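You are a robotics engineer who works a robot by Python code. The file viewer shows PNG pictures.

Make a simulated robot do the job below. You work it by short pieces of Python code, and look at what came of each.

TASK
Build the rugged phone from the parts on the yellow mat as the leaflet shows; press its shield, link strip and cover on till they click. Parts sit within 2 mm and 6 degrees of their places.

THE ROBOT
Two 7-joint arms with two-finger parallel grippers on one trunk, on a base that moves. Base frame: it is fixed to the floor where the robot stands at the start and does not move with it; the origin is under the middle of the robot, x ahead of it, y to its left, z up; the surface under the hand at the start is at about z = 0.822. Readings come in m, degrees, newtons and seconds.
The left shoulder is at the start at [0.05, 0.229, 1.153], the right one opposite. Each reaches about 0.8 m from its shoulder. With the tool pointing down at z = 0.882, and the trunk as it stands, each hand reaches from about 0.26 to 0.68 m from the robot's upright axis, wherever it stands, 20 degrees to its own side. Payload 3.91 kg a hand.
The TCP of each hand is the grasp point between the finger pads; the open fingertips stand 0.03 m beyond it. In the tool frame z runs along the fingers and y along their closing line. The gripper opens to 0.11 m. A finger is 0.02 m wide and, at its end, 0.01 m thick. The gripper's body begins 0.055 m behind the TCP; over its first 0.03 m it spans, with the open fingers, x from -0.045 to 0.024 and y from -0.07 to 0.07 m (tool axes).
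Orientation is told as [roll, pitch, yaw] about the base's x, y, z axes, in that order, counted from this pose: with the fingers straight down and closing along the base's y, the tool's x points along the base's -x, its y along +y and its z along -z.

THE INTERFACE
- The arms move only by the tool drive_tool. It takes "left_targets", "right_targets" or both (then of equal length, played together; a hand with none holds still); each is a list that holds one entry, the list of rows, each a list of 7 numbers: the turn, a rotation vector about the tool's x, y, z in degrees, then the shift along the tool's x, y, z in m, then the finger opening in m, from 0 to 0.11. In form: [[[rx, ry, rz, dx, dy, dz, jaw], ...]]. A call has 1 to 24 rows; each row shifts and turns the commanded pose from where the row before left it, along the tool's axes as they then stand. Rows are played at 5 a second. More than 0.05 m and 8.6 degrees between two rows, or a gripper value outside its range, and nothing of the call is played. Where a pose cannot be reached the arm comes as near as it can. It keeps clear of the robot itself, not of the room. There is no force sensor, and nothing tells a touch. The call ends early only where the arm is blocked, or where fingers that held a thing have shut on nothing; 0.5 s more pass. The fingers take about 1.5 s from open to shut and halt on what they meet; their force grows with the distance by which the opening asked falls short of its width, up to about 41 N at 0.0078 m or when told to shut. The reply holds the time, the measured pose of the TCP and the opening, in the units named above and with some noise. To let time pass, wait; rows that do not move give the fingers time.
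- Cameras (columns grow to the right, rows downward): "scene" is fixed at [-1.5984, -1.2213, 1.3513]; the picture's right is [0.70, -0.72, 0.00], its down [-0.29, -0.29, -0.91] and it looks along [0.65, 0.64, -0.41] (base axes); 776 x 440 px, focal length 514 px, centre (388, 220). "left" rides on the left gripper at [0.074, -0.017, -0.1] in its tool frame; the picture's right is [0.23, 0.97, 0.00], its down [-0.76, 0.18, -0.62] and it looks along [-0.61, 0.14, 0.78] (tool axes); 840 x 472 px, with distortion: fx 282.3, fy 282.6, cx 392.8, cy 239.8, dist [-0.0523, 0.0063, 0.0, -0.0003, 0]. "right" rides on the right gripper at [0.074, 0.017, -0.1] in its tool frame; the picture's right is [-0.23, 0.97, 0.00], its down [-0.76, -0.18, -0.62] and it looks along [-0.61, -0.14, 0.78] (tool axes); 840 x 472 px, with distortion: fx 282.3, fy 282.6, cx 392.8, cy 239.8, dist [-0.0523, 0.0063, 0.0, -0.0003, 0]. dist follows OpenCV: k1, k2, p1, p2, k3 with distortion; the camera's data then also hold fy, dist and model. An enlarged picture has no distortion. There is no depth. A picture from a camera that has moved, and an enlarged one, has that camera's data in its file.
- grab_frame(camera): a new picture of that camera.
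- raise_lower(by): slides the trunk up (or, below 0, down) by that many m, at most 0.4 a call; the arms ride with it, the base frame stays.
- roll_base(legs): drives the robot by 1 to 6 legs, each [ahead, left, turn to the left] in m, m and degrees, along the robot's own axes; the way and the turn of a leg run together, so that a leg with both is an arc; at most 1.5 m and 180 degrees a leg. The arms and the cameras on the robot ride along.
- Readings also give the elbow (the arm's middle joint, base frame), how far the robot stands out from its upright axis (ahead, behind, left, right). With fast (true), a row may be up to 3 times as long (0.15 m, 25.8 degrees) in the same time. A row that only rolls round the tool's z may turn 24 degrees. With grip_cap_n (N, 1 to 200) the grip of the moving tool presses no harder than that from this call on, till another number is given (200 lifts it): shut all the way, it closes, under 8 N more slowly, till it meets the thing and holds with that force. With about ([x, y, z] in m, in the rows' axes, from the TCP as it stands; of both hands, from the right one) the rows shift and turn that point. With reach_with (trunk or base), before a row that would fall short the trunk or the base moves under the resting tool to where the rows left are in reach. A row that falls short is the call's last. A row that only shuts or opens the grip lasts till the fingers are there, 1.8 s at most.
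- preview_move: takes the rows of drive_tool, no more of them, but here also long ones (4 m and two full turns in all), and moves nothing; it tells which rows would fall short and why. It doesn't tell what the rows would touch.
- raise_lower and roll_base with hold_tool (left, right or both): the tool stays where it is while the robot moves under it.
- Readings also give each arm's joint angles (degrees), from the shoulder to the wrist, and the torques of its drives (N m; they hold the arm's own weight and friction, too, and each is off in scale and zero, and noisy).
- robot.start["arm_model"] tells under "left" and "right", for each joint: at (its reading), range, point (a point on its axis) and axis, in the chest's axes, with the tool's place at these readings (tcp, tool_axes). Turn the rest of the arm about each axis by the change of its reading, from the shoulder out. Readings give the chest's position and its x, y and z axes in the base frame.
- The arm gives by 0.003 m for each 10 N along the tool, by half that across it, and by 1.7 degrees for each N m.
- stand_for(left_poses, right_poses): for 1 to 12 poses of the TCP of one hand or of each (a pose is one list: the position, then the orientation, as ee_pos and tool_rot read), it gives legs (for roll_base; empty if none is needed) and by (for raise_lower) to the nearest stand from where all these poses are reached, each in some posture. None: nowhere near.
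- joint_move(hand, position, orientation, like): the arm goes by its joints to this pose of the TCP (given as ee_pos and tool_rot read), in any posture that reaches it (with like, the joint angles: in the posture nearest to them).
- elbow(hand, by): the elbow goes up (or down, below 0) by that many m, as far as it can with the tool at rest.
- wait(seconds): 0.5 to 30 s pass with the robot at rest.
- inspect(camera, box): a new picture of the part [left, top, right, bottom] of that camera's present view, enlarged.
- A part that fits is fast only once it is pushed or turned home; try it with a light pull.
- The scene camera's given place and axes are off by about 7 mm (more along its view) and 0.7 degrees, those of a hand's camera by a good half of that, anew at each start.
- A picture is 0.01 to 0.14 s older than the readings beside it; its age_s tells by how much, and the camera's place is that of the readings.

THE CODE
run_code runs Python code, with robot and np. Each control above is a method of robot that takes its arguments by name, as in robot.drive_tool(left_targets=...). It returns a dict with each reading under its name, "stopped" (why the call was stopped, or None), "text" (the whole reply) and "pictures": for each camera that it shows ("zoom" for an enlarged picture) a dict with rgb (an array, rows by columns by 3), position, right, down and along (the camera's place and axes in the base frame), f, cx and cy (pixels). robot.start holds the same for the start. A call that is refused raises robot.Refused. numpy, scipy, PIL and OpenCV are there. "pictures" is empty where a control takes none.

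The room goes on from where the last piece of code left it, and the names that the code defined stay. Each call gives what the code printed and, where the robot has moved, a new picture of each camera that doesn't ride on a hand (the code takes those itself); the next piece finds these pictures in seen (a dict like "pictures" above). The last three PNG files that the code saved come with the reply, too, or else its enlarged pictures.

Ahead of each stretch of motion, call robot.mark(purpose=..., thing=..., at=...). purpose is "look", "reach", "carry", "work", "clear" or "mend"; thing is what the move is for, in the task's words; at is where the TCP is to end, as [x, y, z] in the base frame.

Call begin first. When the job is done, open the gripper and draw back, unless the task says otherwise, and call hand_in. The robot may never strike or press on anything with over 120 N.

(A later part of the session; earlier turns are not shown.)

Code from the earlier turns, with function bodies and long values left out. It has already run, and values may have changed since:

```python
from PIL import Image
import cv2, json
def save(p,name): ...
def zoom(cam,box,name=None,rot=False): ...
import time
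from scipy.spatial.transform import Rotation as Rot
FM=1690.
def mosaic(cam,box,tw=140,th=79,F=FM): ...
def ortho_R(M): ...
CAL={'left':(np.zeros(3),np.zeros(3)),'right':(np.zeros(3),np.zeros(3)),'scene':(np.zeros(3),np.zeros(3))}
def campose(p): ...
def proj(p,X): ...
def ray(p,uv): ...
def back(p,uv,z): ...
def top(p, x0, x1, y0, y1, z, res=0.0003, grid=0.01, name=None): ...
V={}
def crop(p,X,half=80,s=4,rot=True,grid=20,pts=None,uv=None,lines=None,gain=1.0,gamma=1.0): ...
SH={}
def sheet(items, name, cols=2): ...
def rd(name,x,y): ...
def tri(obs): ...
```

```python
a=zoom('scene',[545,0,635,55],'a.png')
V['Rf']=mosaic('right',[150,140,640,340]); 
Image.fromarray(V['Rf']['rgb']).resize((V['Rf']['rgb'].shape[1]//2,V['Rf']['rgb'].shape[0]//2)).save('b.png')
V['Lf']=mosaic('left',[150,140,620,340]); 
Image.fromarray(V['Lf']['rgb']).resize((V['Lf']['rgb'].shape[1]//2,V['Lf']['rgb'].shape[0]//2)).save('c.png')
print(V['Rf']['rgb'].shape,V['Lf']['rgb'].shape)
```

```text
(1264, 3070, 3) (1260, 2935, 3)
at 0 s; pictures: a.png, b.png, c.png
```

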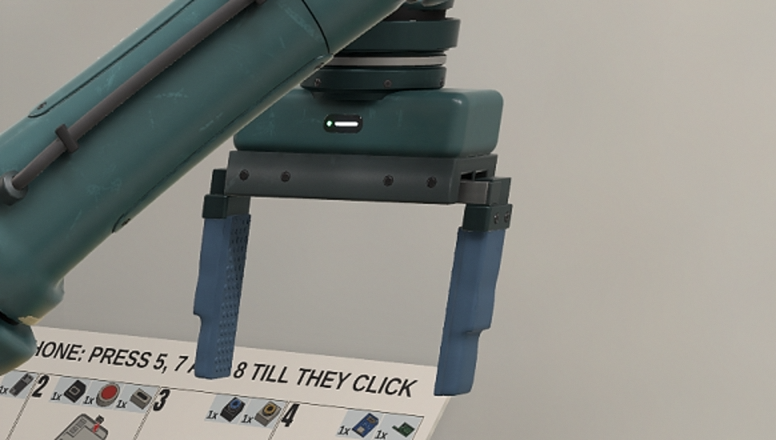

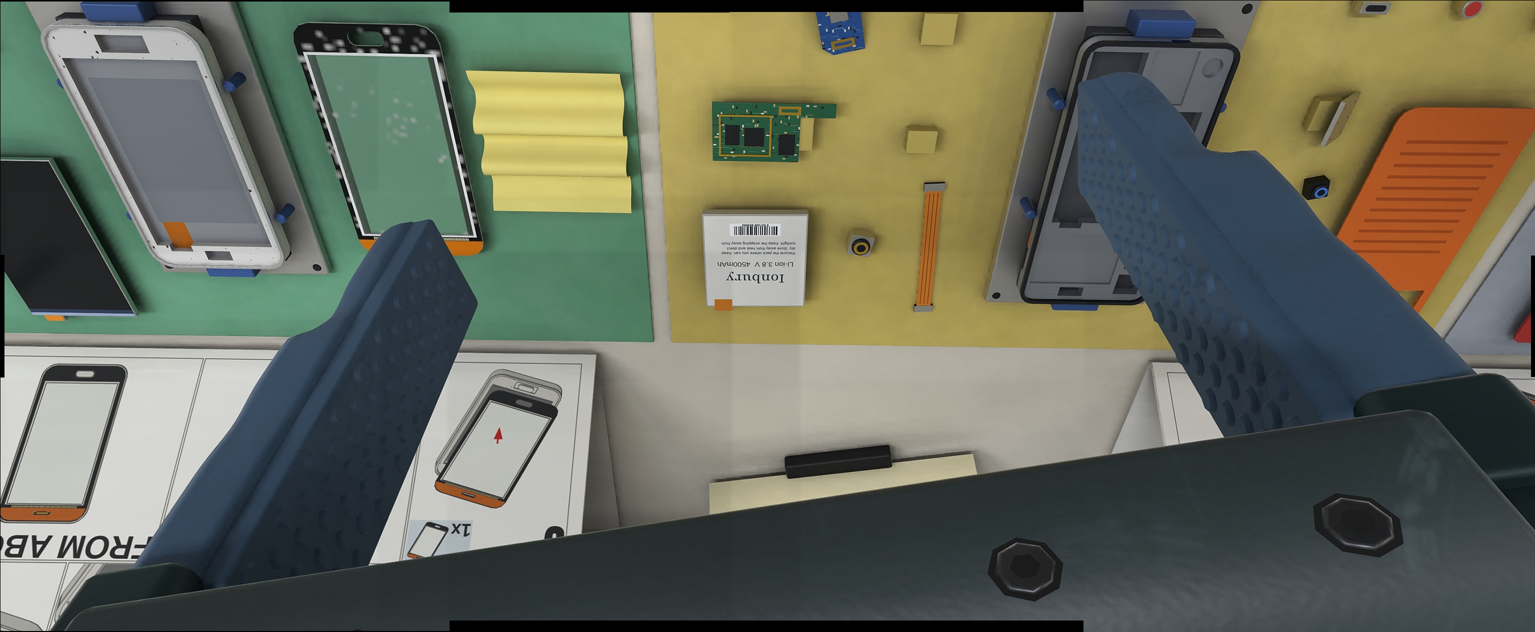

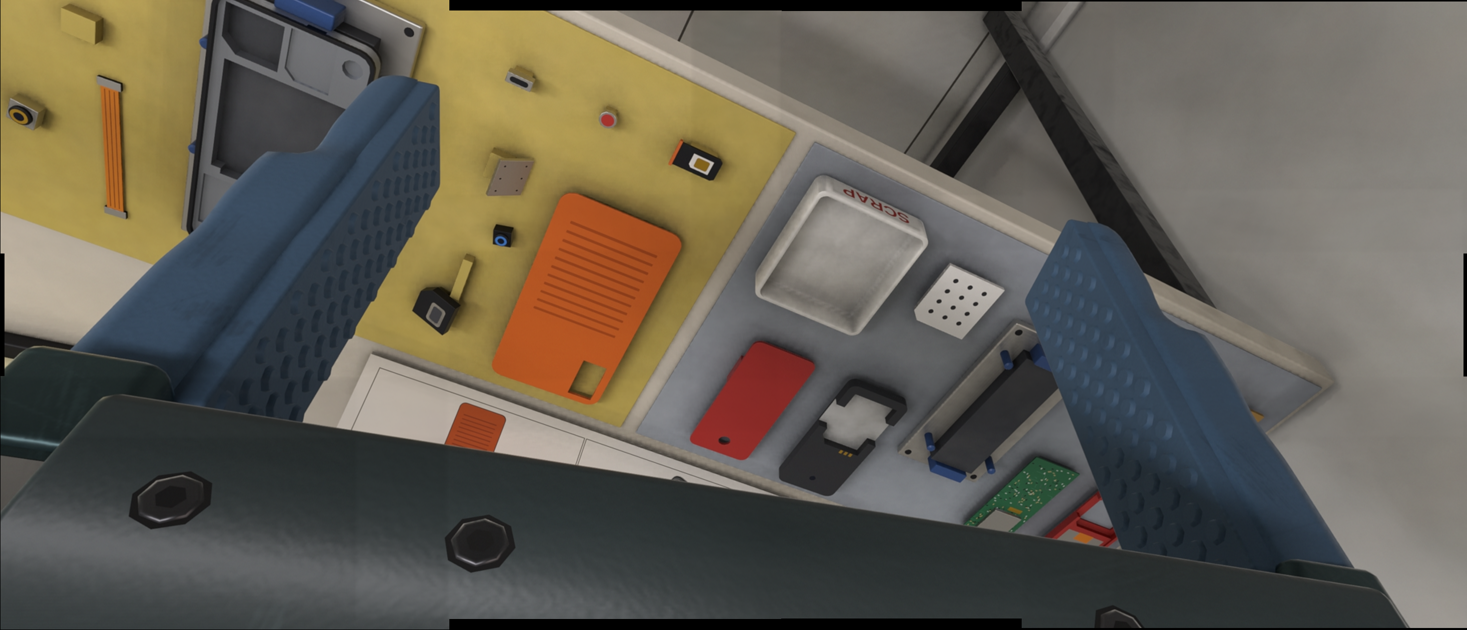

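```python
RB=np.diag([-1.,1,-1])
def Rtool(rpy): return Rot.from_euler('xyz',rpy,degrees=True).as_matrix()@RB
def rpy_of(R): return Rot.from_matrix(R@RB).as_euler('xyz',degrees=True)
st=robot.start
for h,k in(('left','L0'),('right','R0')):
    Rt=Rtool(st[h+'_tool_rot']); pt=np.array(st[h+'_ee_pos']); R,c=campose(V[k])
    print(h,st[h+'_tool_rot'],st[h+'_ee_pos'],Rt.T@(c-pt)); print((Rt.T@R).T)
    am=st['arm_model'][h]; Rt2=np.array(am['tool_axes']).T; pt2=np.array(am['tcp'])+np.array([0,0,1.153])
    print(Rt2.T@(c-pt2)); print((Rt2.T@R).T)
for h,k,n in(('left','Lf','a'),('right','Rf','b')):
    Rt=Rtool(st[h+'_tool_rot']); pt=np.array(st[h+'_ee_pos'])
    it=[]
    for sy in(-1,1):
        P=np.array([[0.01,sy*0.055,0.0],[0.01,sy*0.055,0.03],[-0.01,sy*0.055,0.03],[-0.01,sy*0.055,0.0]])@Rt.T+pt
        it.append((k,dict(X=P[1:3].mean(0),half=(140,170),s=3,rot=False,lines=[P],gamma=0.7,grid=0)))
    sheet(it,n)
```

```text
left [-0.1, 0.1, 0.2] [0.4084, 0.0859, 1.1618] [ 0.0743 -0.0157 -0.0994]
[[ 0.2254  0.9743 -0.0009]
 [-0.7622  0.1757 -0.6231]
 [-0.6069  0.1411  0.7822]]
[ 0.0734 -0.0162 -0.0993]
[[ 0.2275  0.9738 -0.0001]
 [-0.7631  0.1782 -0.6213]
 [-0.605   0.1414  0.7836]]
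right [0.0, 0.0, 0.0] [0.4054, -0.2999, 1.1566] [ 0.0732  0.0159 -0.1007]
[[-0.2278  0.9737 -0.0009]
 [-0.7607 -0.1786 -0.6241]
 [-0.6078 -0.1415  0.7814]]
[ 0.0737  0.0158 -0.1001]
[[-0.2276  0.9737 -0.0005]
 [-0.7608 -0.1782 -0.6241]
 [-0.6078 -0.1417  0.7814]]
at 0 s; pictures: a.png, b.png
```

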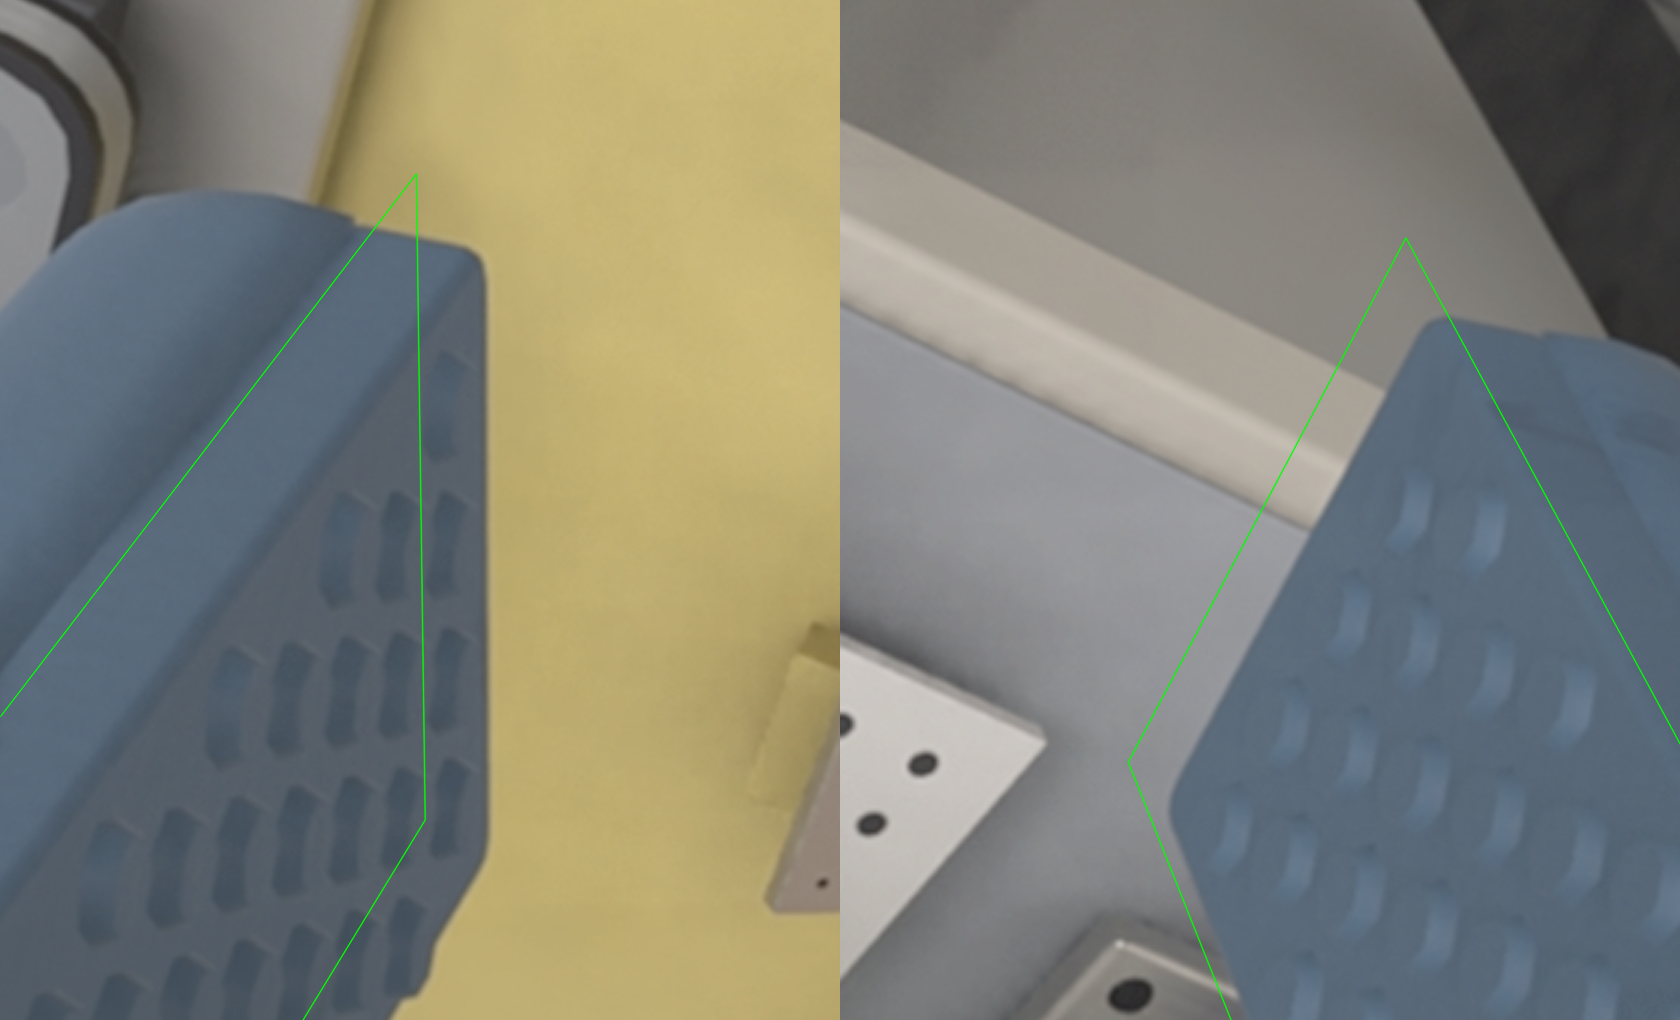

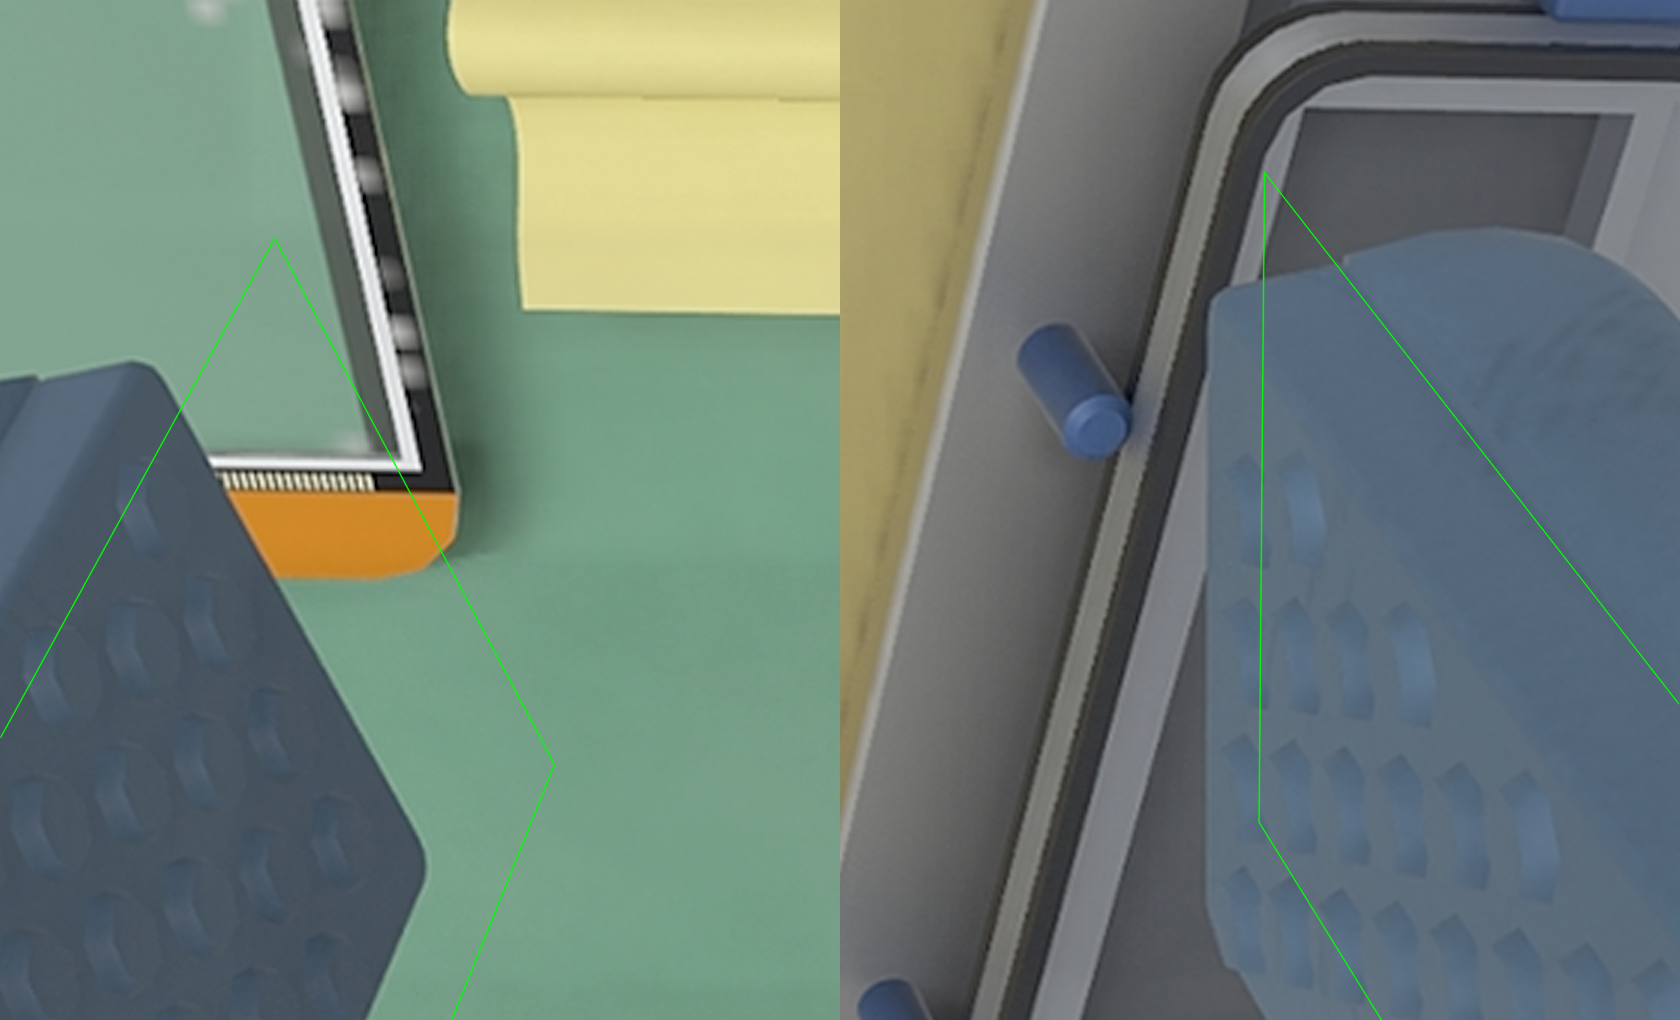

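```python
from scipy.optimize import least_squares
AM=st['arm_model']
def fk(h,q):
    a=AM[h]; R=np.eye(3); t=np.zeros(3); pts=[];axs=[]
    for i in range(7):
        ax=np.array(a['axis'][i]); ax/=np.linalg.norm(ax); p=np.array(a['point'][i])
        pts.append(R@p+t); axs.append(R@ax)
        Ri=Rot.from_rotvec(ax*np.radians(q[i]-a['at'][i])).as_matrix()
        t=R@(p-Ri@p)+t; R=R@Ri
    return R@ortho_R(np.array(a['tool_axes']).T), R@np.array(a['tcp'])+t, np.array(pts),np.array(axs)
def ik(h,R,p,q0,w=0.002):
    rg=np.array(AM[h]['range']); mid=rg.mean(1); hw=(rg[:,1]-rg[:,0])/2
    def f(q):
        Rq,pq,_,_=fk(h,q); return np.r_[(pq-p)*10,Rot.from_matrix(Rq@R.T).as_rotvec(),w*((q-mid)/hw)**3*5]
    s=least_squares(f,np.clip(q0,rg[:,0]+1,rg[:,1]-1),bounds=(rg[:,0],rg[:,1])); return s.x,np.abs(s.fun[:6]).max()
# shield corners, both views
sheet([(k,dict(X=[0.605,-0.02,0.824],half=75,s=4)) for k in['L0','R0']],'tmp',3)
pr=[((57,408),(706,490)),((328,412),(829,411)),((428,131),(1002,55)),((166,137),(877,142))]
S=[]
for a,b in pr:
    X,e=tri([rd('tmp',*a),rd('tmp',*b)]); S.append(X); print(X,e)
S=np.array(S); n=np.cross(S[1]-S[0]+S[2]-S[3],S[3]-S[0]+S[2]-S[1]); n/=np.linalg.norm(n); print(n,np.degrees(np.arccos(n[2])),np.linalg.norm(S[1]-S[0]),np.linalg.norm(S[2]-S[1]))
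import os; os.remove('tmp.png')
def RR(yaw,pitch=0,roll=0): return Rot.from_euler('ZYX',[yaw,pitch,roll],degrees=True).as_matrix()@RB
for du in(0.15,0.19,0.23):
  print('du',du)
  for h,nm,u,v,z,yaw,pitch in[('left','spk',0.70,0.12,0.83,-98,30),('right','spk',0.70,0.12,0.83,-98,30),('left','spkP',0.56,0,0.845,0,0),('left','shield',0.59,0.13,0.83,-90,-40),('left','sim',0.53,0.22,0.83,-90,0),('left','simP',0.66,-0.04,0.84,-90,0),('left','cover',0.66,0.2,0.83,0,0),('right','blue',0.545,-0.145,0.83,15,12),('right','bat',0.68,-0.19,0.83,0,0),('right','goldP',0.68,0.04,0.845,0,0),('right','blueP',0.56,0.02,0.845,0,0)]:
    q=np.array(AM[h]['at'])
    for fr in(0.33,0.66,1):
        R=RR(yaw*fr,pitch*fr); p=np.array([u-du,v-0.018,z-1.153])-R[:,2]*0.03
        q,e=ik(h,R,p,q)
    print(h,nm,np.round(q),round(e,4))
```

```text
[ 0.5974 -0.0048  0.816 ] [[-0.3, 1.8], [-0.2, -2.0]]
[ 0.5927 -0.0211  0.8309] [[-0.3, 1.7], [-0.2, -1.8]]
[ 0.6184 -0.0274  0.8302] [[-0.4, 2.4], [-0.3, -2.6]]
[ 0.6227 -0.0113  0.8159] [[-0.4, 2.3], [-0.3, -2.5]]
[0.1701 0.6326 0.7555] 40.92673323455315 0.02252742269766304 0.026499245025050768
du 0.15
left spk [ 108.   -7. -147.   86.  -97.   57. -172.] 0.4975
right spk [-66. 147.  45. 110. -90.   6.  -2.] 1.2545
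left spkP [  87.   11. -103.   94.  -94.   77.  -96.] 0.0
left shield [ 108.   41. -147.  113. -120.    2. -172.] 0.2092
left sim [ 117.   33. -147.  126. -108.   47. -172.] 0.1817
left simP [ 102.   -4. -126.   80.  -90.   51. -172.] 0.3114
left cover [  83.   36.  -99.   86.  -95.   77. -129.] 0.0
right blue [ -66.  147.   39.  111.  -71.   48. -136.] 0.1408
right bat [ -66.  147.   35.   94.  -69.   36. -136.] 0.1807
right goldP [ -66.  147.   46.  109.  -88.   18. -107.] 0.8411
right blueP [-66. 147.  47. 121. -92.  24. -96.] 0.5557
du 0.19
left spk [ 111.   -8. -147.   91.  -93.   58. -172.] 0.4201
right spk [-66. 147.  45. 114. -95.   6.   4.] 1.1829
left spkP [  88.   12. -104.  102.  -95.   76.  -89.] 0.0
left shield [ 108.   45. -147.  119. -122.    5. -172.] 0.1649
left sim [ 118.   36. -147.  131. -108.   49. -172.] 0.1214
left simP [ 101.   -2. -122.   86.  -90.   56. -172.] 0.2321
left cover [  83.   41.  -99.   97.  -97.   77. -123.] 0.0
right blue [ -66.  147.   40.  116.  -74.   50. -129.] 0.0983
right bat [ -66.  147.   36.   98.  -72.   42. -131.] 0.0889
right goldP [ -66.  147.   47.  113.  -89.   19. -103.] 0.7698
right blueP [-66. 147.  47. 125. -95.  25. -91.] 0.5217
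du 0.23
left spk [ 112.   -8. -145.   97.  -90.   61. -172.] 0.342
right spk [ -66.  147.   45.  117. -102.    6.   11.] 1.1203
left spkP [  88.   12. -105.  110.  -97.   76.  -81.] 0.0
left shield [ 108.   48. -147.  125. -124.    9. -172.] 0.1305
left sim [ 117.   39. -147.  137. -109.   51. -172.] 0.0639
left simP [  99.   -0. -118.   91.  -90.   61. -172.] 0.1563
left cover [  82.   45. -100.  107. -100.   77. -117.] 0.0
right blue [ -66.  147.   40.  123.  -78.   50. -122.] 0.065
right bat [ -66.  147.   37.  103.  -75.   47. -125.] 0.0187
right goldP [-66. 147.  47. 117. -91.  21. -99.] 0.7091
right blueP [-66. 147.  47. 130. -98.  26. -86.] 0.5069
at 0 s; pictures: none, as the robot has not moved
```

```python
rng=np.random.default_rng(0)
def iks(h,R,p,n=14):
    rg=np.array(AM[h]['range']); out=[]
    for i in range(n):
        q0=rg[:,0]+(rg[:,1]-rg[:,0])*(0.1+0.8*rng.random(7)); q0[0]=rng.uniform(20,120); q0[1]=rng.uniform(0,70)
        q,e=ik(h,R,p,q0)
        if e<2e-3 and not any(np.abs(q-o).max()<25 for o in out): out.append(q)
    return out
t0=time.time()
for du in(0.19,):
  for h,nm,u,v,z,yaw,pitch in[('left','spk',0.70,0.12,0.83,-98,30),('left','spk+',0.70,0.12,0.83,82,-30),('right','spk',0.70,0.12,0.83,-98,30),('left','spkP',0.56,0,0.845,0,0),('left','shield',0.59,0.13,0.83,-90,-40),('left','sim',0.53,0.22,0.83,-90,0),('left','simP',0.66,-0.04,0.84,-90,0),('left','sim+',0.53,0.22,0.83,90,0),('left','simP+',0.66,-0.04,0.84,90,0),('left','cover',0.66,0.2,0.83,0,0),('right','blue',0.545,-0.145,0.83,15,12),('right','bat',0.68,-0.19,0.83,0,0),('right','goldP',0.68,0.04,0.845,0,0),('right','blueP',0.56,0.02,0.845,0,0)]:
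    R=RR(yaw,pitch); p=np.array([u-du,v-0.018,z-1.153])-R[:,2]*0.03
    print(h,nm,[(np.round(q).astype(int).tolist(),np.round(fk(h,q)[2][3],2).tolist()) for q in iks(h,R,p,8)])
print(time.time()-t0)
```

```text
left spk [([88, 5, -113, 71, -100, 94, 150], [0.36, 0.24, -0.02]), ([35, -23, -15, 71, 138, 115, 91], [0.23, 0.1, -0.22]), ([35, -23, -15, 71, -42, -115, -89], [0.23, 0.1, -0.22]), ([87, 5, -111, 71, 78, -95, -30], [0.36, 0.24, -0.03])]
left spk+ [([89, 5, -114, 71, -99, 92, -30], [0.36, 0.24, -0.02]), ([35, -23, -15, 71, 138, 115, -89], [0.23, 0.1, -0.22]), ([85, 6, -108, 71, 75, -97, 149], [0.36, 0.24, -0.03])]
right spk [([72, 10, -88, 73, -96, 56, -23], [0.34, -0.26, -0.09]), ([54, 5, -59, 73, 61, -74, 151], [0.31, -0.24, -0.17])]
left spkP [([88, 12, -104, 102, -95, 76, -89], [0.36, 0.27, -0.02]), ([85, 12, -101, 102, 82, -80, 91], [0.36, 0.28, -0.03])]
left shield [([42, 53, -59, 110, 91, -60, -49], [0.19, 0.47, -0.14]), ([55, 57, -76, 110, -83, 52, 130], [0.21, 0.48, -0.1])]
left sim [([74, 57, -94, 127, 72, -82, -18], [0.23, 0.48, -0.05])]
left simP [([81, 1, -96, 72, 83, -82, -19], [0.36, 0.22, -0.05]), ([83, 1, -99, 72, -94, 80, 162], [0.36, 0.22, -0.04])]
left sim+ [([62, 56, -81, 127, 70, -88, 160], [0.22, 0.48, -0.08]), ([76, 57, -97, 127, -107, 80, -18], [0.23, 0.48, -0.05])]
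left simP+ [([84, 1, -100, 72, -92, 79, -18], [0.36, 0.21, -0.03]), ([78, 2, -91, 72, 79, -85, 161], [0.35, 0.22, -0.06])]
left cover [([79, 41, -94, 97, 80, -80, 57], [0.29, 0.42, -0.05]), ([83, 41, -99, 97, -97, 77, -123], [0.3, 0.42, -0.03])]
right blue [([84, 42, -104, 112, -91, 82, -125], [0.29, -0.42, -0.03]), ([82, 42, -101, 112, 88, -84, 55], [0.29, -0.42, -0.04])]
right bat [([79, 42, -92, 92, 81, -80, 51], [0.29, -0.42, -0.05])]
right goldP [([86, 6, -100, 73, -91, 78, -112], [0.36, -0.24, -0.03]), ([82, 6, -95, 73, 85, -82, 67], [0.36, -0.24, -0.04])]
right blueP [([88, 15, -104, 105, -96, 76, -89], [0.35, -0.29, -0.01]), ([85, 15, -101, 105, 82, -80, 90], [0.35, -0.29, -0.03])]
6.864161252975464
at 0 s; pictures: none, as the robot has not moved
```

```python
robot.mark(purpose='reach',thing='speaker on the yellow mat',at=[0.70,-0.07,0.86])
r=robot.roll_base(legs=[[0.19,-0.006,-14.4]])
print(r['text'])
LOG=[st,r]
L=robot.grab_frame(camera='left')['pictures']['left']; Image.fromarray(L['rgb']).rotate(180).save('a.png')
R_=robot.grab_frame(camera='right')['pictures']['right']; Image.fromarray(R_['rgb']).rotate(180).save('b.png')
for h,p in(('left',L),('right',R_)):
    Rt=Rtool(r[h+'_tool_rot']); pt=np.array(r[h+'_ee_pos']); R,c=campose(p)
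    print(h,Rt.T@(c-pt)); print((Rt.T@R).T)
```

```text
clock: 1.9
left_ee_pos: [0.6019, -0.0502, 1.1625]
left_tool_rot: [0.1, 0.0, -14.5]
left_width: 0.1101
left_joint angles: [110.4, 27.7, -78.9, 97.2, -68.6, 107.3, -105.3]
left_joint torques: [12.46, 0.51, 5.62, -0.96, -0.1, -0.05, -0.06]
left_elbow: [0.5811, 0.2338, 1.2542]
right_ee_pos: [0.5024, -0.4226, 1.1568]
right_tool_rot: [0.0, 0.0, -14.6]
right_width: 0.1099
right_joint angles: [-20.3, 133.7, 32.9, 102.9, -49.4, 85.9, -148.1]
right_joint torques: [9.7, 6.72, 4.46, -4.44, -0.01, 0.04, 0.02]
right_elbow: [0.2104, -0.4955, 1.3581]
trunk travel left (down, up): [-0.373, 0.13]
robot x, y, heading: [0.1822, -0.0324, -14.8]
stands out: [0.453, 0.295, 0.419, 0.52]
chest position: [0.1857, -0.0296, 1.1524]
chest axes: [[0.9678, -0.2518, -0.0004], [0.2518, 0.9678, 0.0], [0.0004, -0.0001, 1.0]]
left [ 0.075  -0.0146 -0.0986]
[[ 0.227   0.9739  0.0021]
 [-0.7615  0.1789 -0.6229]
 [-0.6071  0.1398  0.7823]]
right [ 0.0721  0.0158 -0.0995]
[[-0.2271  0.9739 -0.0006]
 [-0.7617 -0.1781 -0.6229]
 [-0.6068 -0.141   0.7823]]
at 2 s; pictures: scene, a.png, b.png
```

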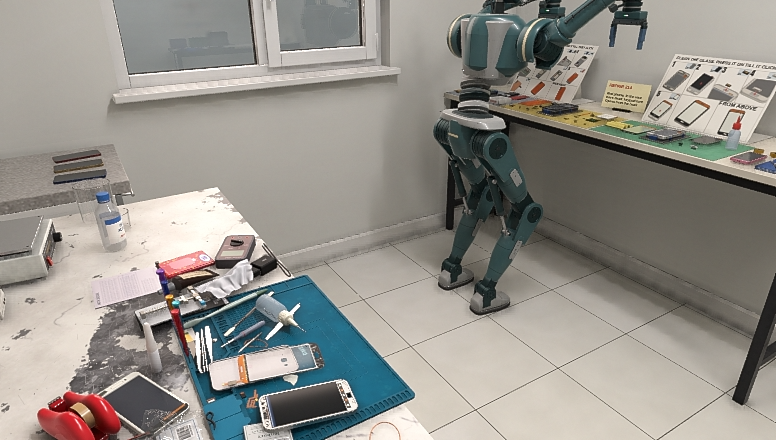

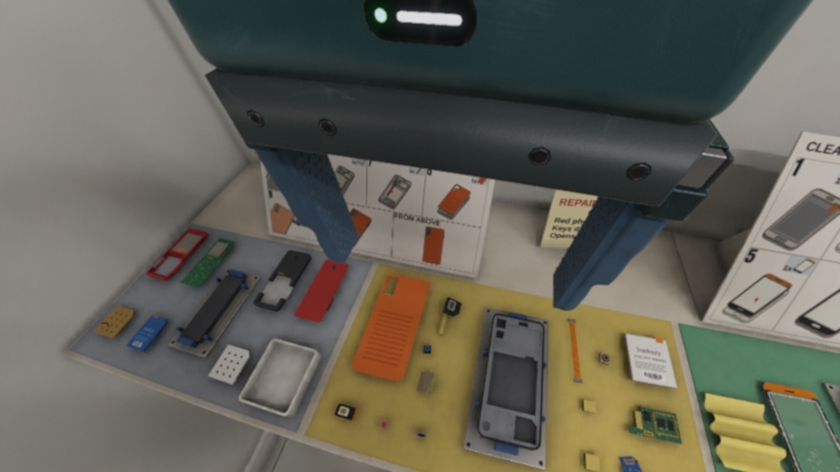

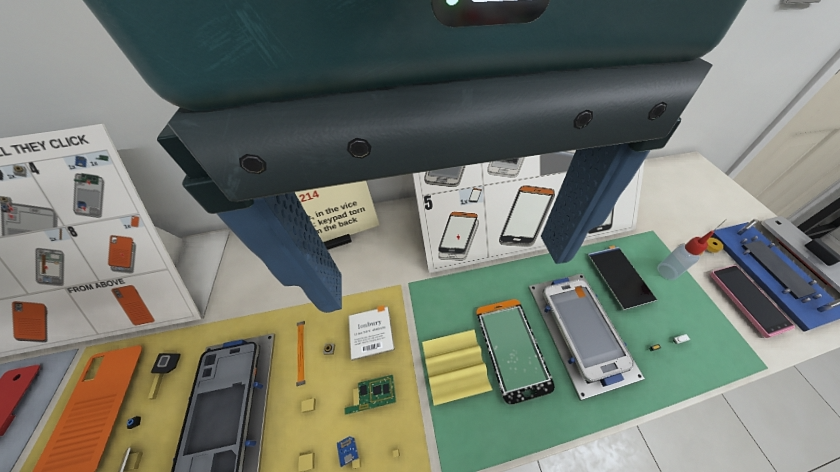

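```python
for k,h in(('L0','left'),('Lf','left'),('R0','right'),('Rf','right')): V[k]['rd']=st
V['L1']=mosaic('left',[140,0,600,330]); V['R1']=mosaic('right',[400,0,840,350])
V['L1']['rd']=r; V['R1']['rd']=r
zoom('right',[700,240,840,330],'a.png',True); zoom('right',[690,180,830,260],'b.png',True); zoom('left',[350,240,510,320],'c.png',True);
```

```text
at 2 s; pictures: a.png, b.png, c.png
```

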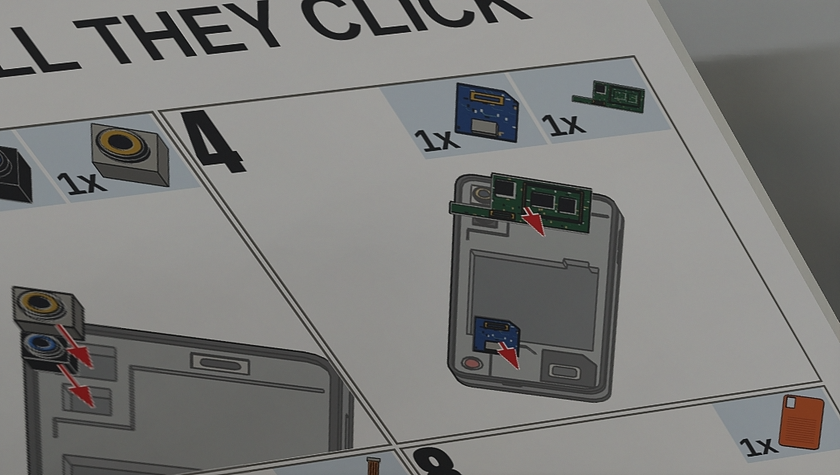

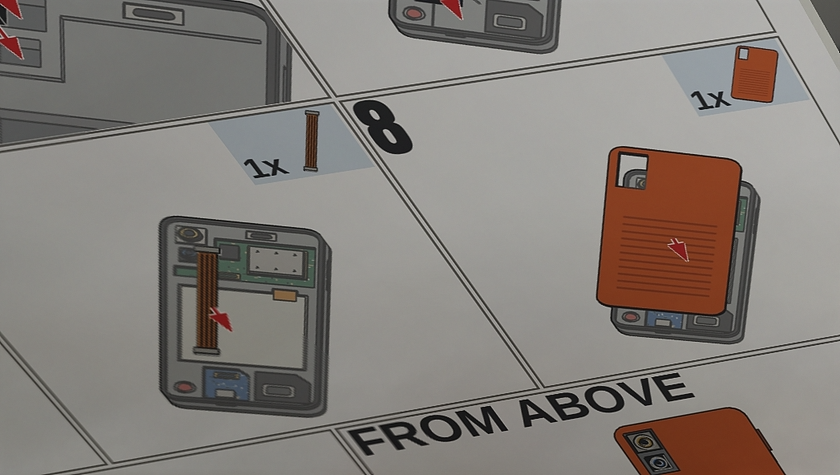

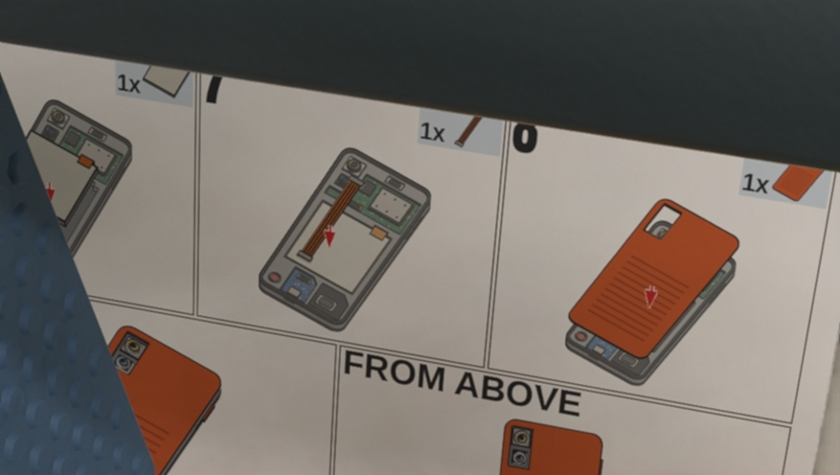

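```python
sheet([('L1',dict(X=[0.608,-0.137,0.835],half=(300,480),s=2,gamma=0.75,grid=0))],'a')
sheet([('R1',dict(X=[0.625,-0.137,0.835],half=(360,450),s=2,gamma=0.75,grid=0))],'b')
```

```text
at 2 s; pictures: a.png, b.png
```

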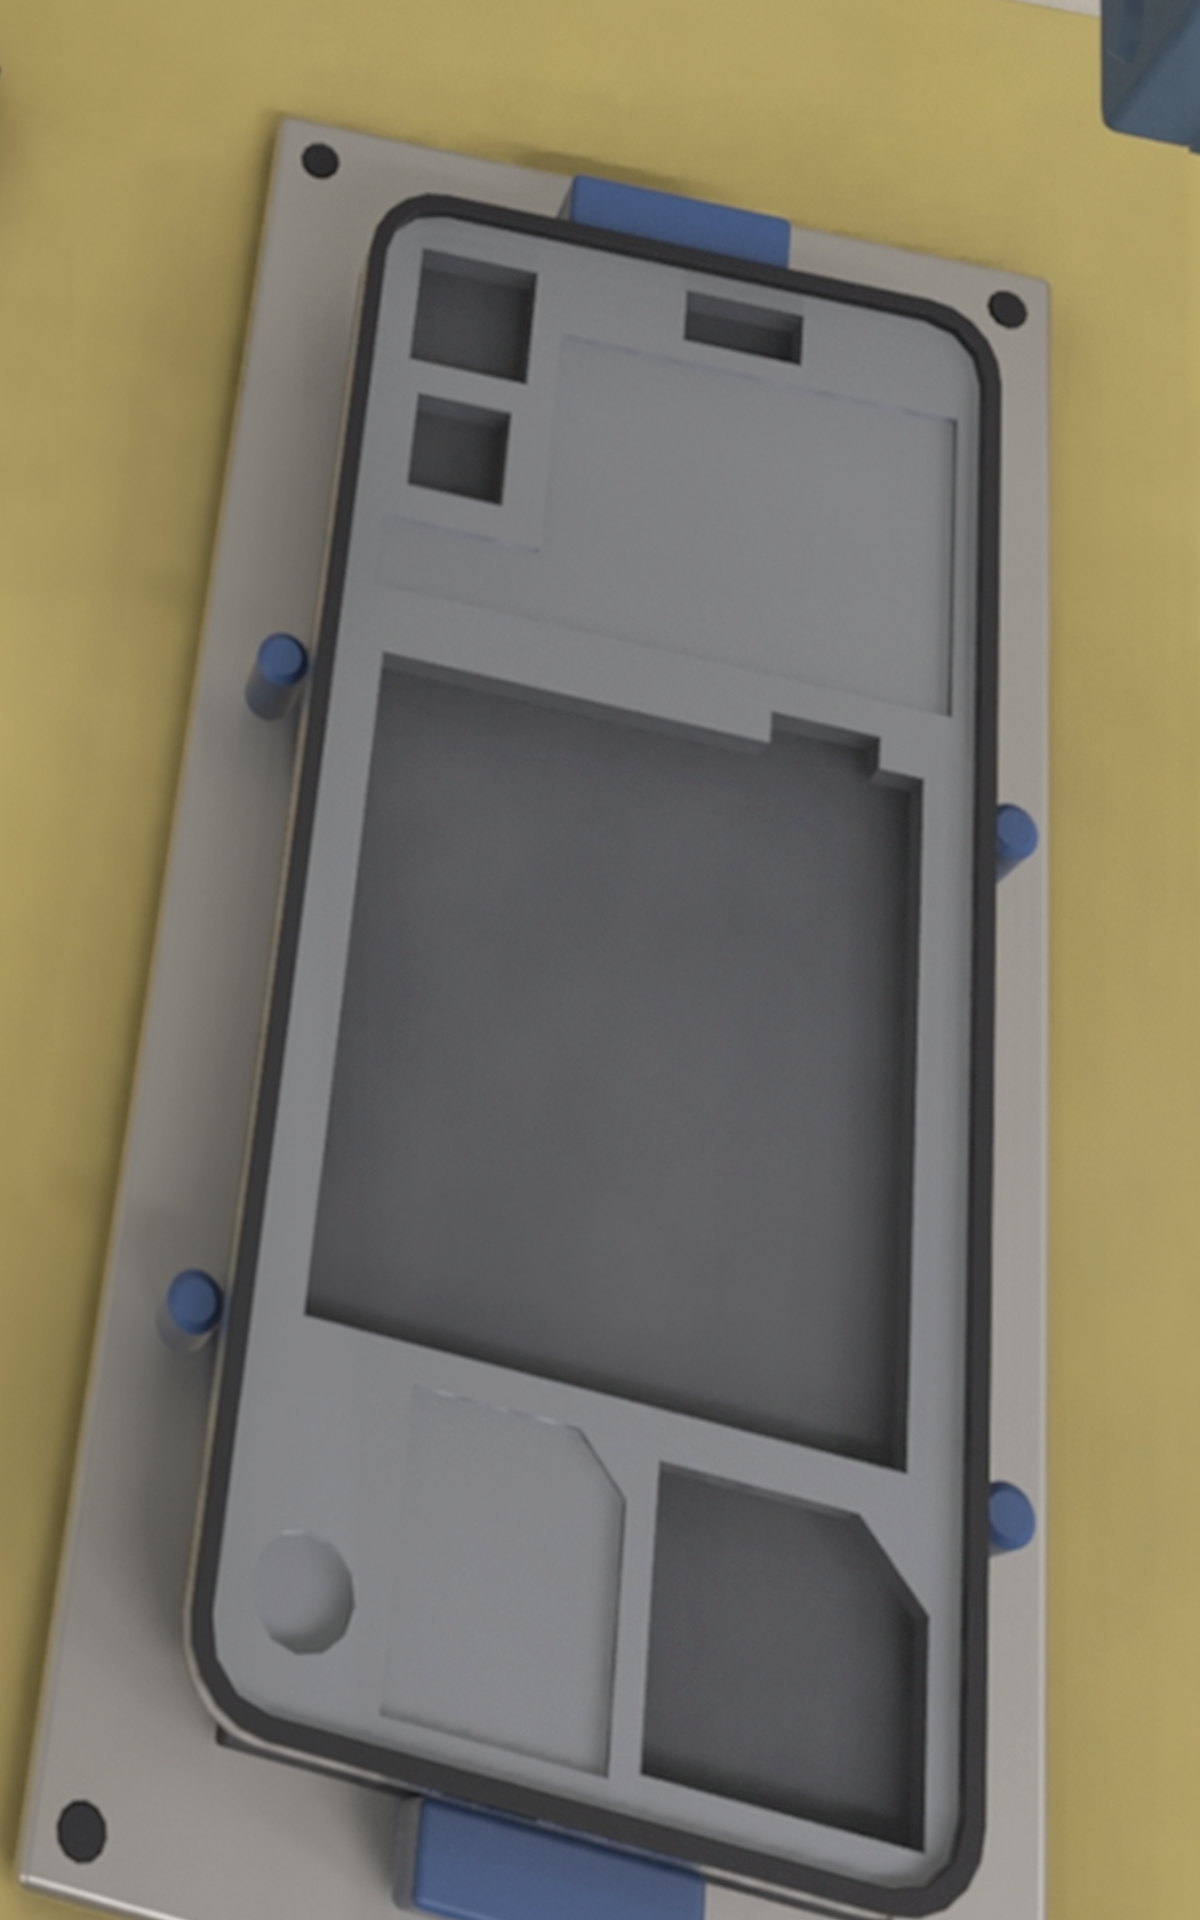

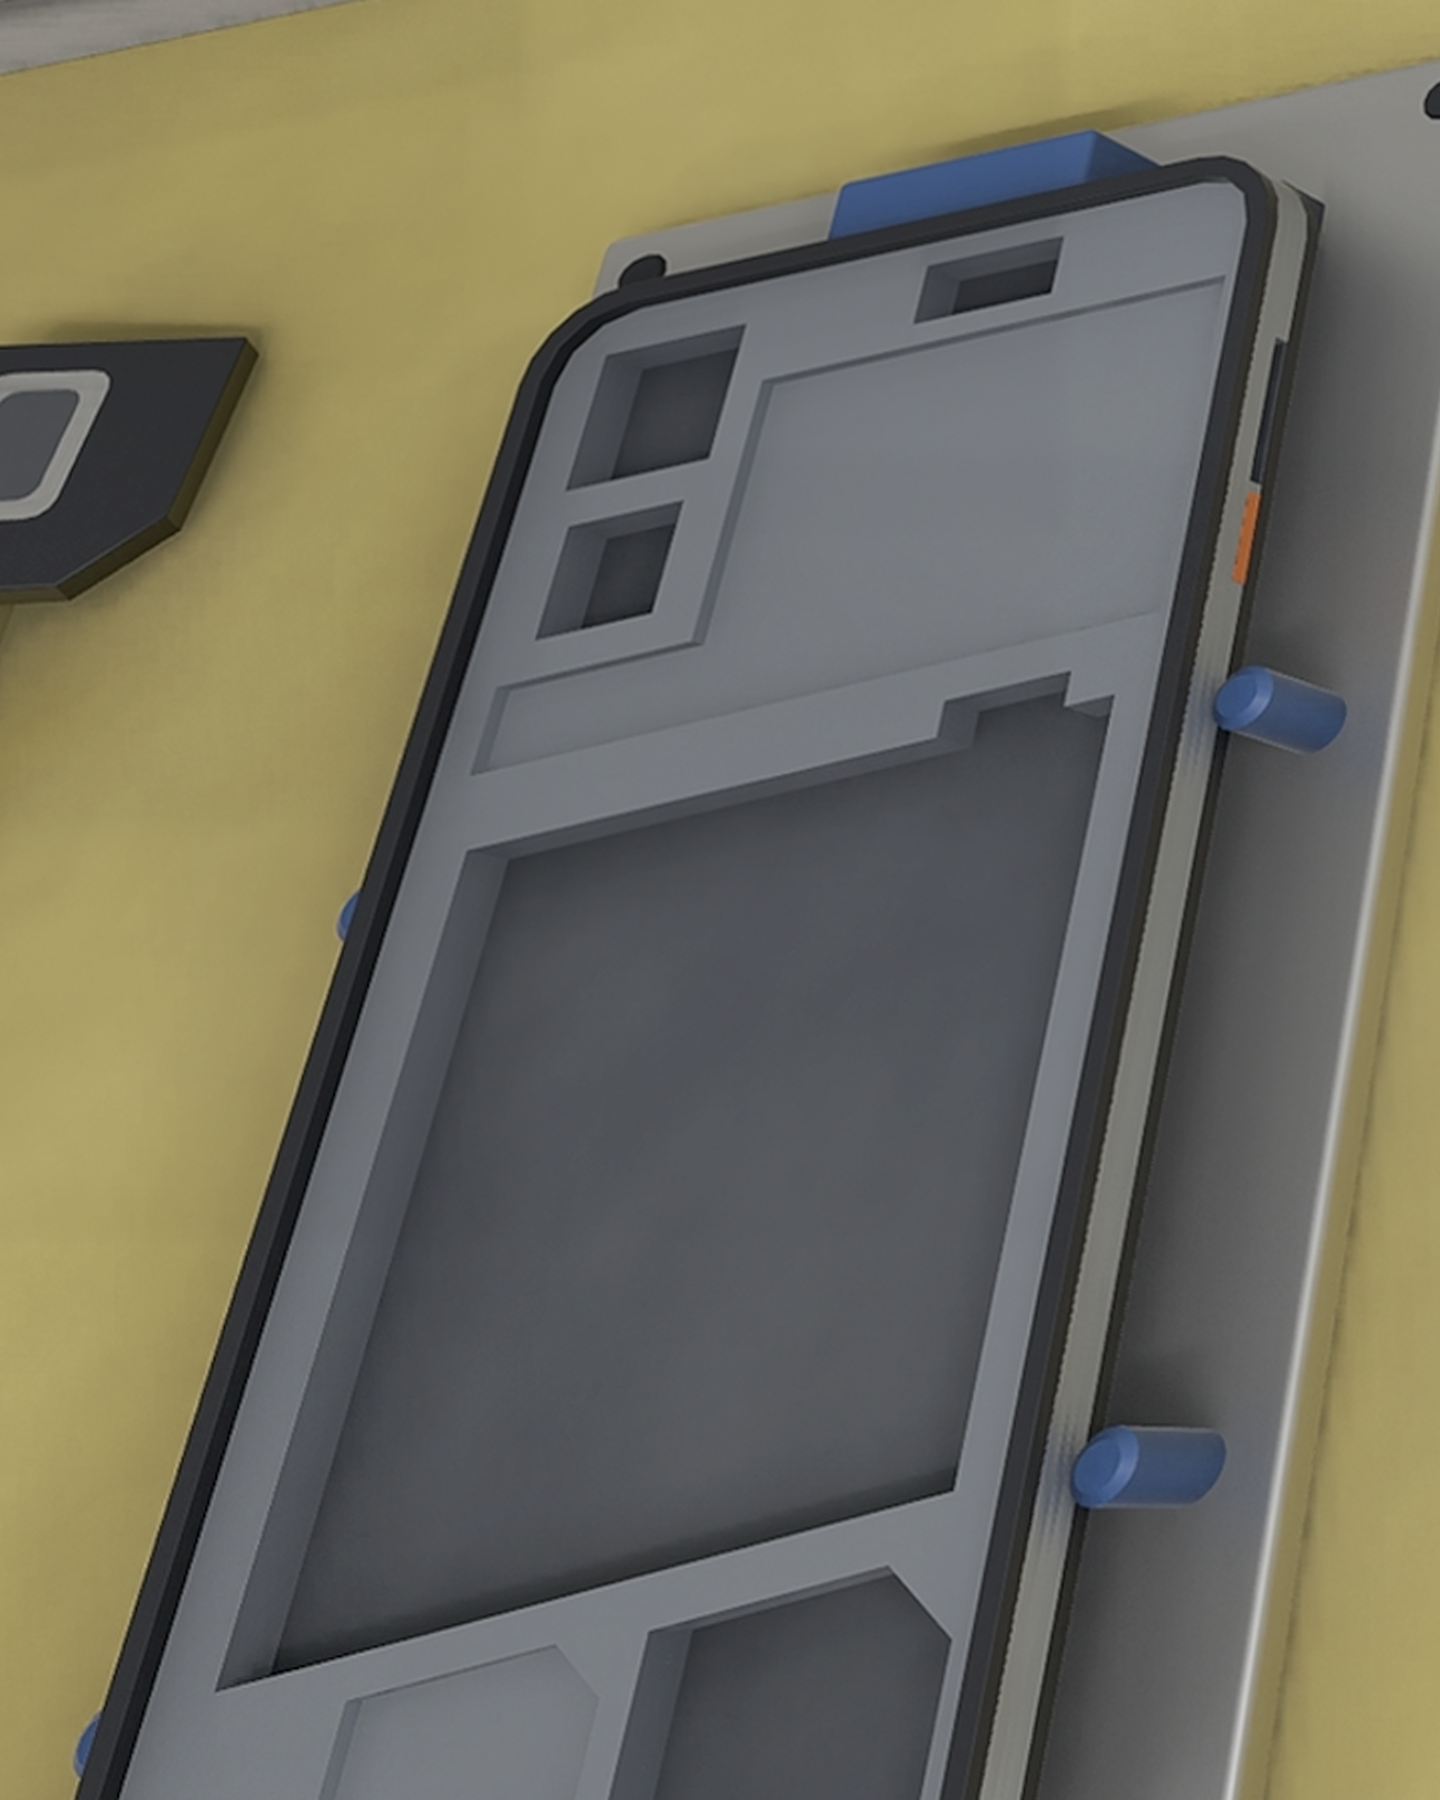

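```python
OBS={}
def add(name,k,uv): OBS.setdefault(name,{})[k]=np.array(uv,float)
A=dict(sFL=(320,160),sFR=(1007,309),sNL=(82,1831),gFL=(423,249),gFR=(537,273),gNR=(526,383),gNL=(411,356),cFL=(418,393),cFR=(511,414),cNR=(501,505),cNL=(408,483),
 eFL=(687,291),eFR=(804,317),eNR=(800,365),eNL=(684,338),m0=(565,335),mFR=(957,421),mNR=(951,716),mNL=(377,582),m4=(386,515),m5=(541,549),
 bFL=(383,652),b1=(771,742),b2=(773,711),b3=(881,737),b4=(879,769),bFR=(923,779),bNR=(906,1472),bNL=(305,1313),uFL=(415,1385),u1=(579,1428),u2=(626,1500),uNR=(608,1777),uNL=(380,1714),
 kFL=(660,1461),k1=(860,1514),k2=(929,1616),kNR=(923,1852),kNL=(641,1773),mot=(303,1592))
B=dict(gFL=(606,356),gFR=(746,324),gNR=(709,457),gNL=(566,490),cFL=(568,528),cFR=(684,501),cNR=(652,612),cNL=(535,640),eFL=(928,266),eFR=(1064,236),eNR=(1051,292),eNL=(914,323),
 m0=(763,381),mFR=(1225,276),mNR=(1160,611),mNL=(470,775),m4=(498,688),m5=(692,642),bFL=(467,851),b1=(937,737),b2=(945,702),b3=(1071,672),b4=(1064,707),bFR=(1114,695),bNR=(954,1490),bNL=(216,1692),
 uFL=(346,1700),u1=(556,1645),u2=(598,1695),kFL=(648,1633),k1=(890,1566),k2=(951,1638))
for n,q in A.items(): add(n,*rd('a',*q))
for n,q in B.items(): add(n,*rd('b',*q))
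def fromtop(k,u,v): return proj(V[k],[0.76-v*0.00033,0.16-u*0.00033,0.824])[0]
for n,q in dict(sNL=(703,694),sNR=(969,762),MNL=(64,667),MNR=(1532,1040),MFR=(1726,257),kFL=(911,576),k1=(976,594),k2=(993,622),kNR=(978,678),kNL=(895,657),bNR=(995,581),bFR=(1047,373)).items(): add(n,'L0',fromtop('L0',*q))
for n,q in dict(sNL=(713,693),sNR=(983,762),sFR=(1122,218),MNL=(82,664),MNR=(1570,1044),MFR=(1772,249),eFL=(961,179),eFR=(1007,191),eNR=(1002,211),eNL=(956,199),bFR=(1014,366),bNL=(766,530),kNL=(858,656),kNR=(943,678)).items(): add(n,'R0',fromtop('R0',*q))
for n in('MNL','MFR','MNR','sFR','sNL','sNR'): print(n,tri(list(OBS[n].items())))
MNL=tri(list(OBS['MNL'].items()))[0]; MFR=tri(list(OBS['MFR'].items()))[0]; MNR=tri(list(OBS['MNR'].items()))[0]; MFL=MNL+MFR-MNR
sheet([('L1',dict(X=X,half=60,s=3,grid=0)) for X in(MNL,MFR,MFL)]+[('R1',dict(X=X,half=60,s=3,grid=0)) for X in(MFR,MFL)]+[('L0',dict(X=MFL,half=60,s=3,grid=0))],'c',3)
```

```text
MNL (array([0.544 , 0.1401, 0.8163]), [[-0.4, 1.7], [0.1, -2.1]])
MFR (array([ 0.6909, -0.4304,  0.8057]), [[-0.9, 3.8], [-0.5, -3.3]])
MNR (array([ 0.4192, -0.3609,  0.8077]), [[-1.0, -3.8], [0.7, 2.7]])
sFR (array([ 0.6892, -0.2087,  0.8202]), [[-3.8, 6.1], [2.6, -5.4]])
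sNL (array([ 0.532 , -0.0733,  0.821 ]), [[-1.0, 5.6], [-1.3, -1.3], [2.7, -3.0]])
sNR (array([ 0.5109, -0.1628,  0.8182]), [[-0.0, 0.1], [-0.0, -0.1]])
at 2 s; pictures: c.png
```

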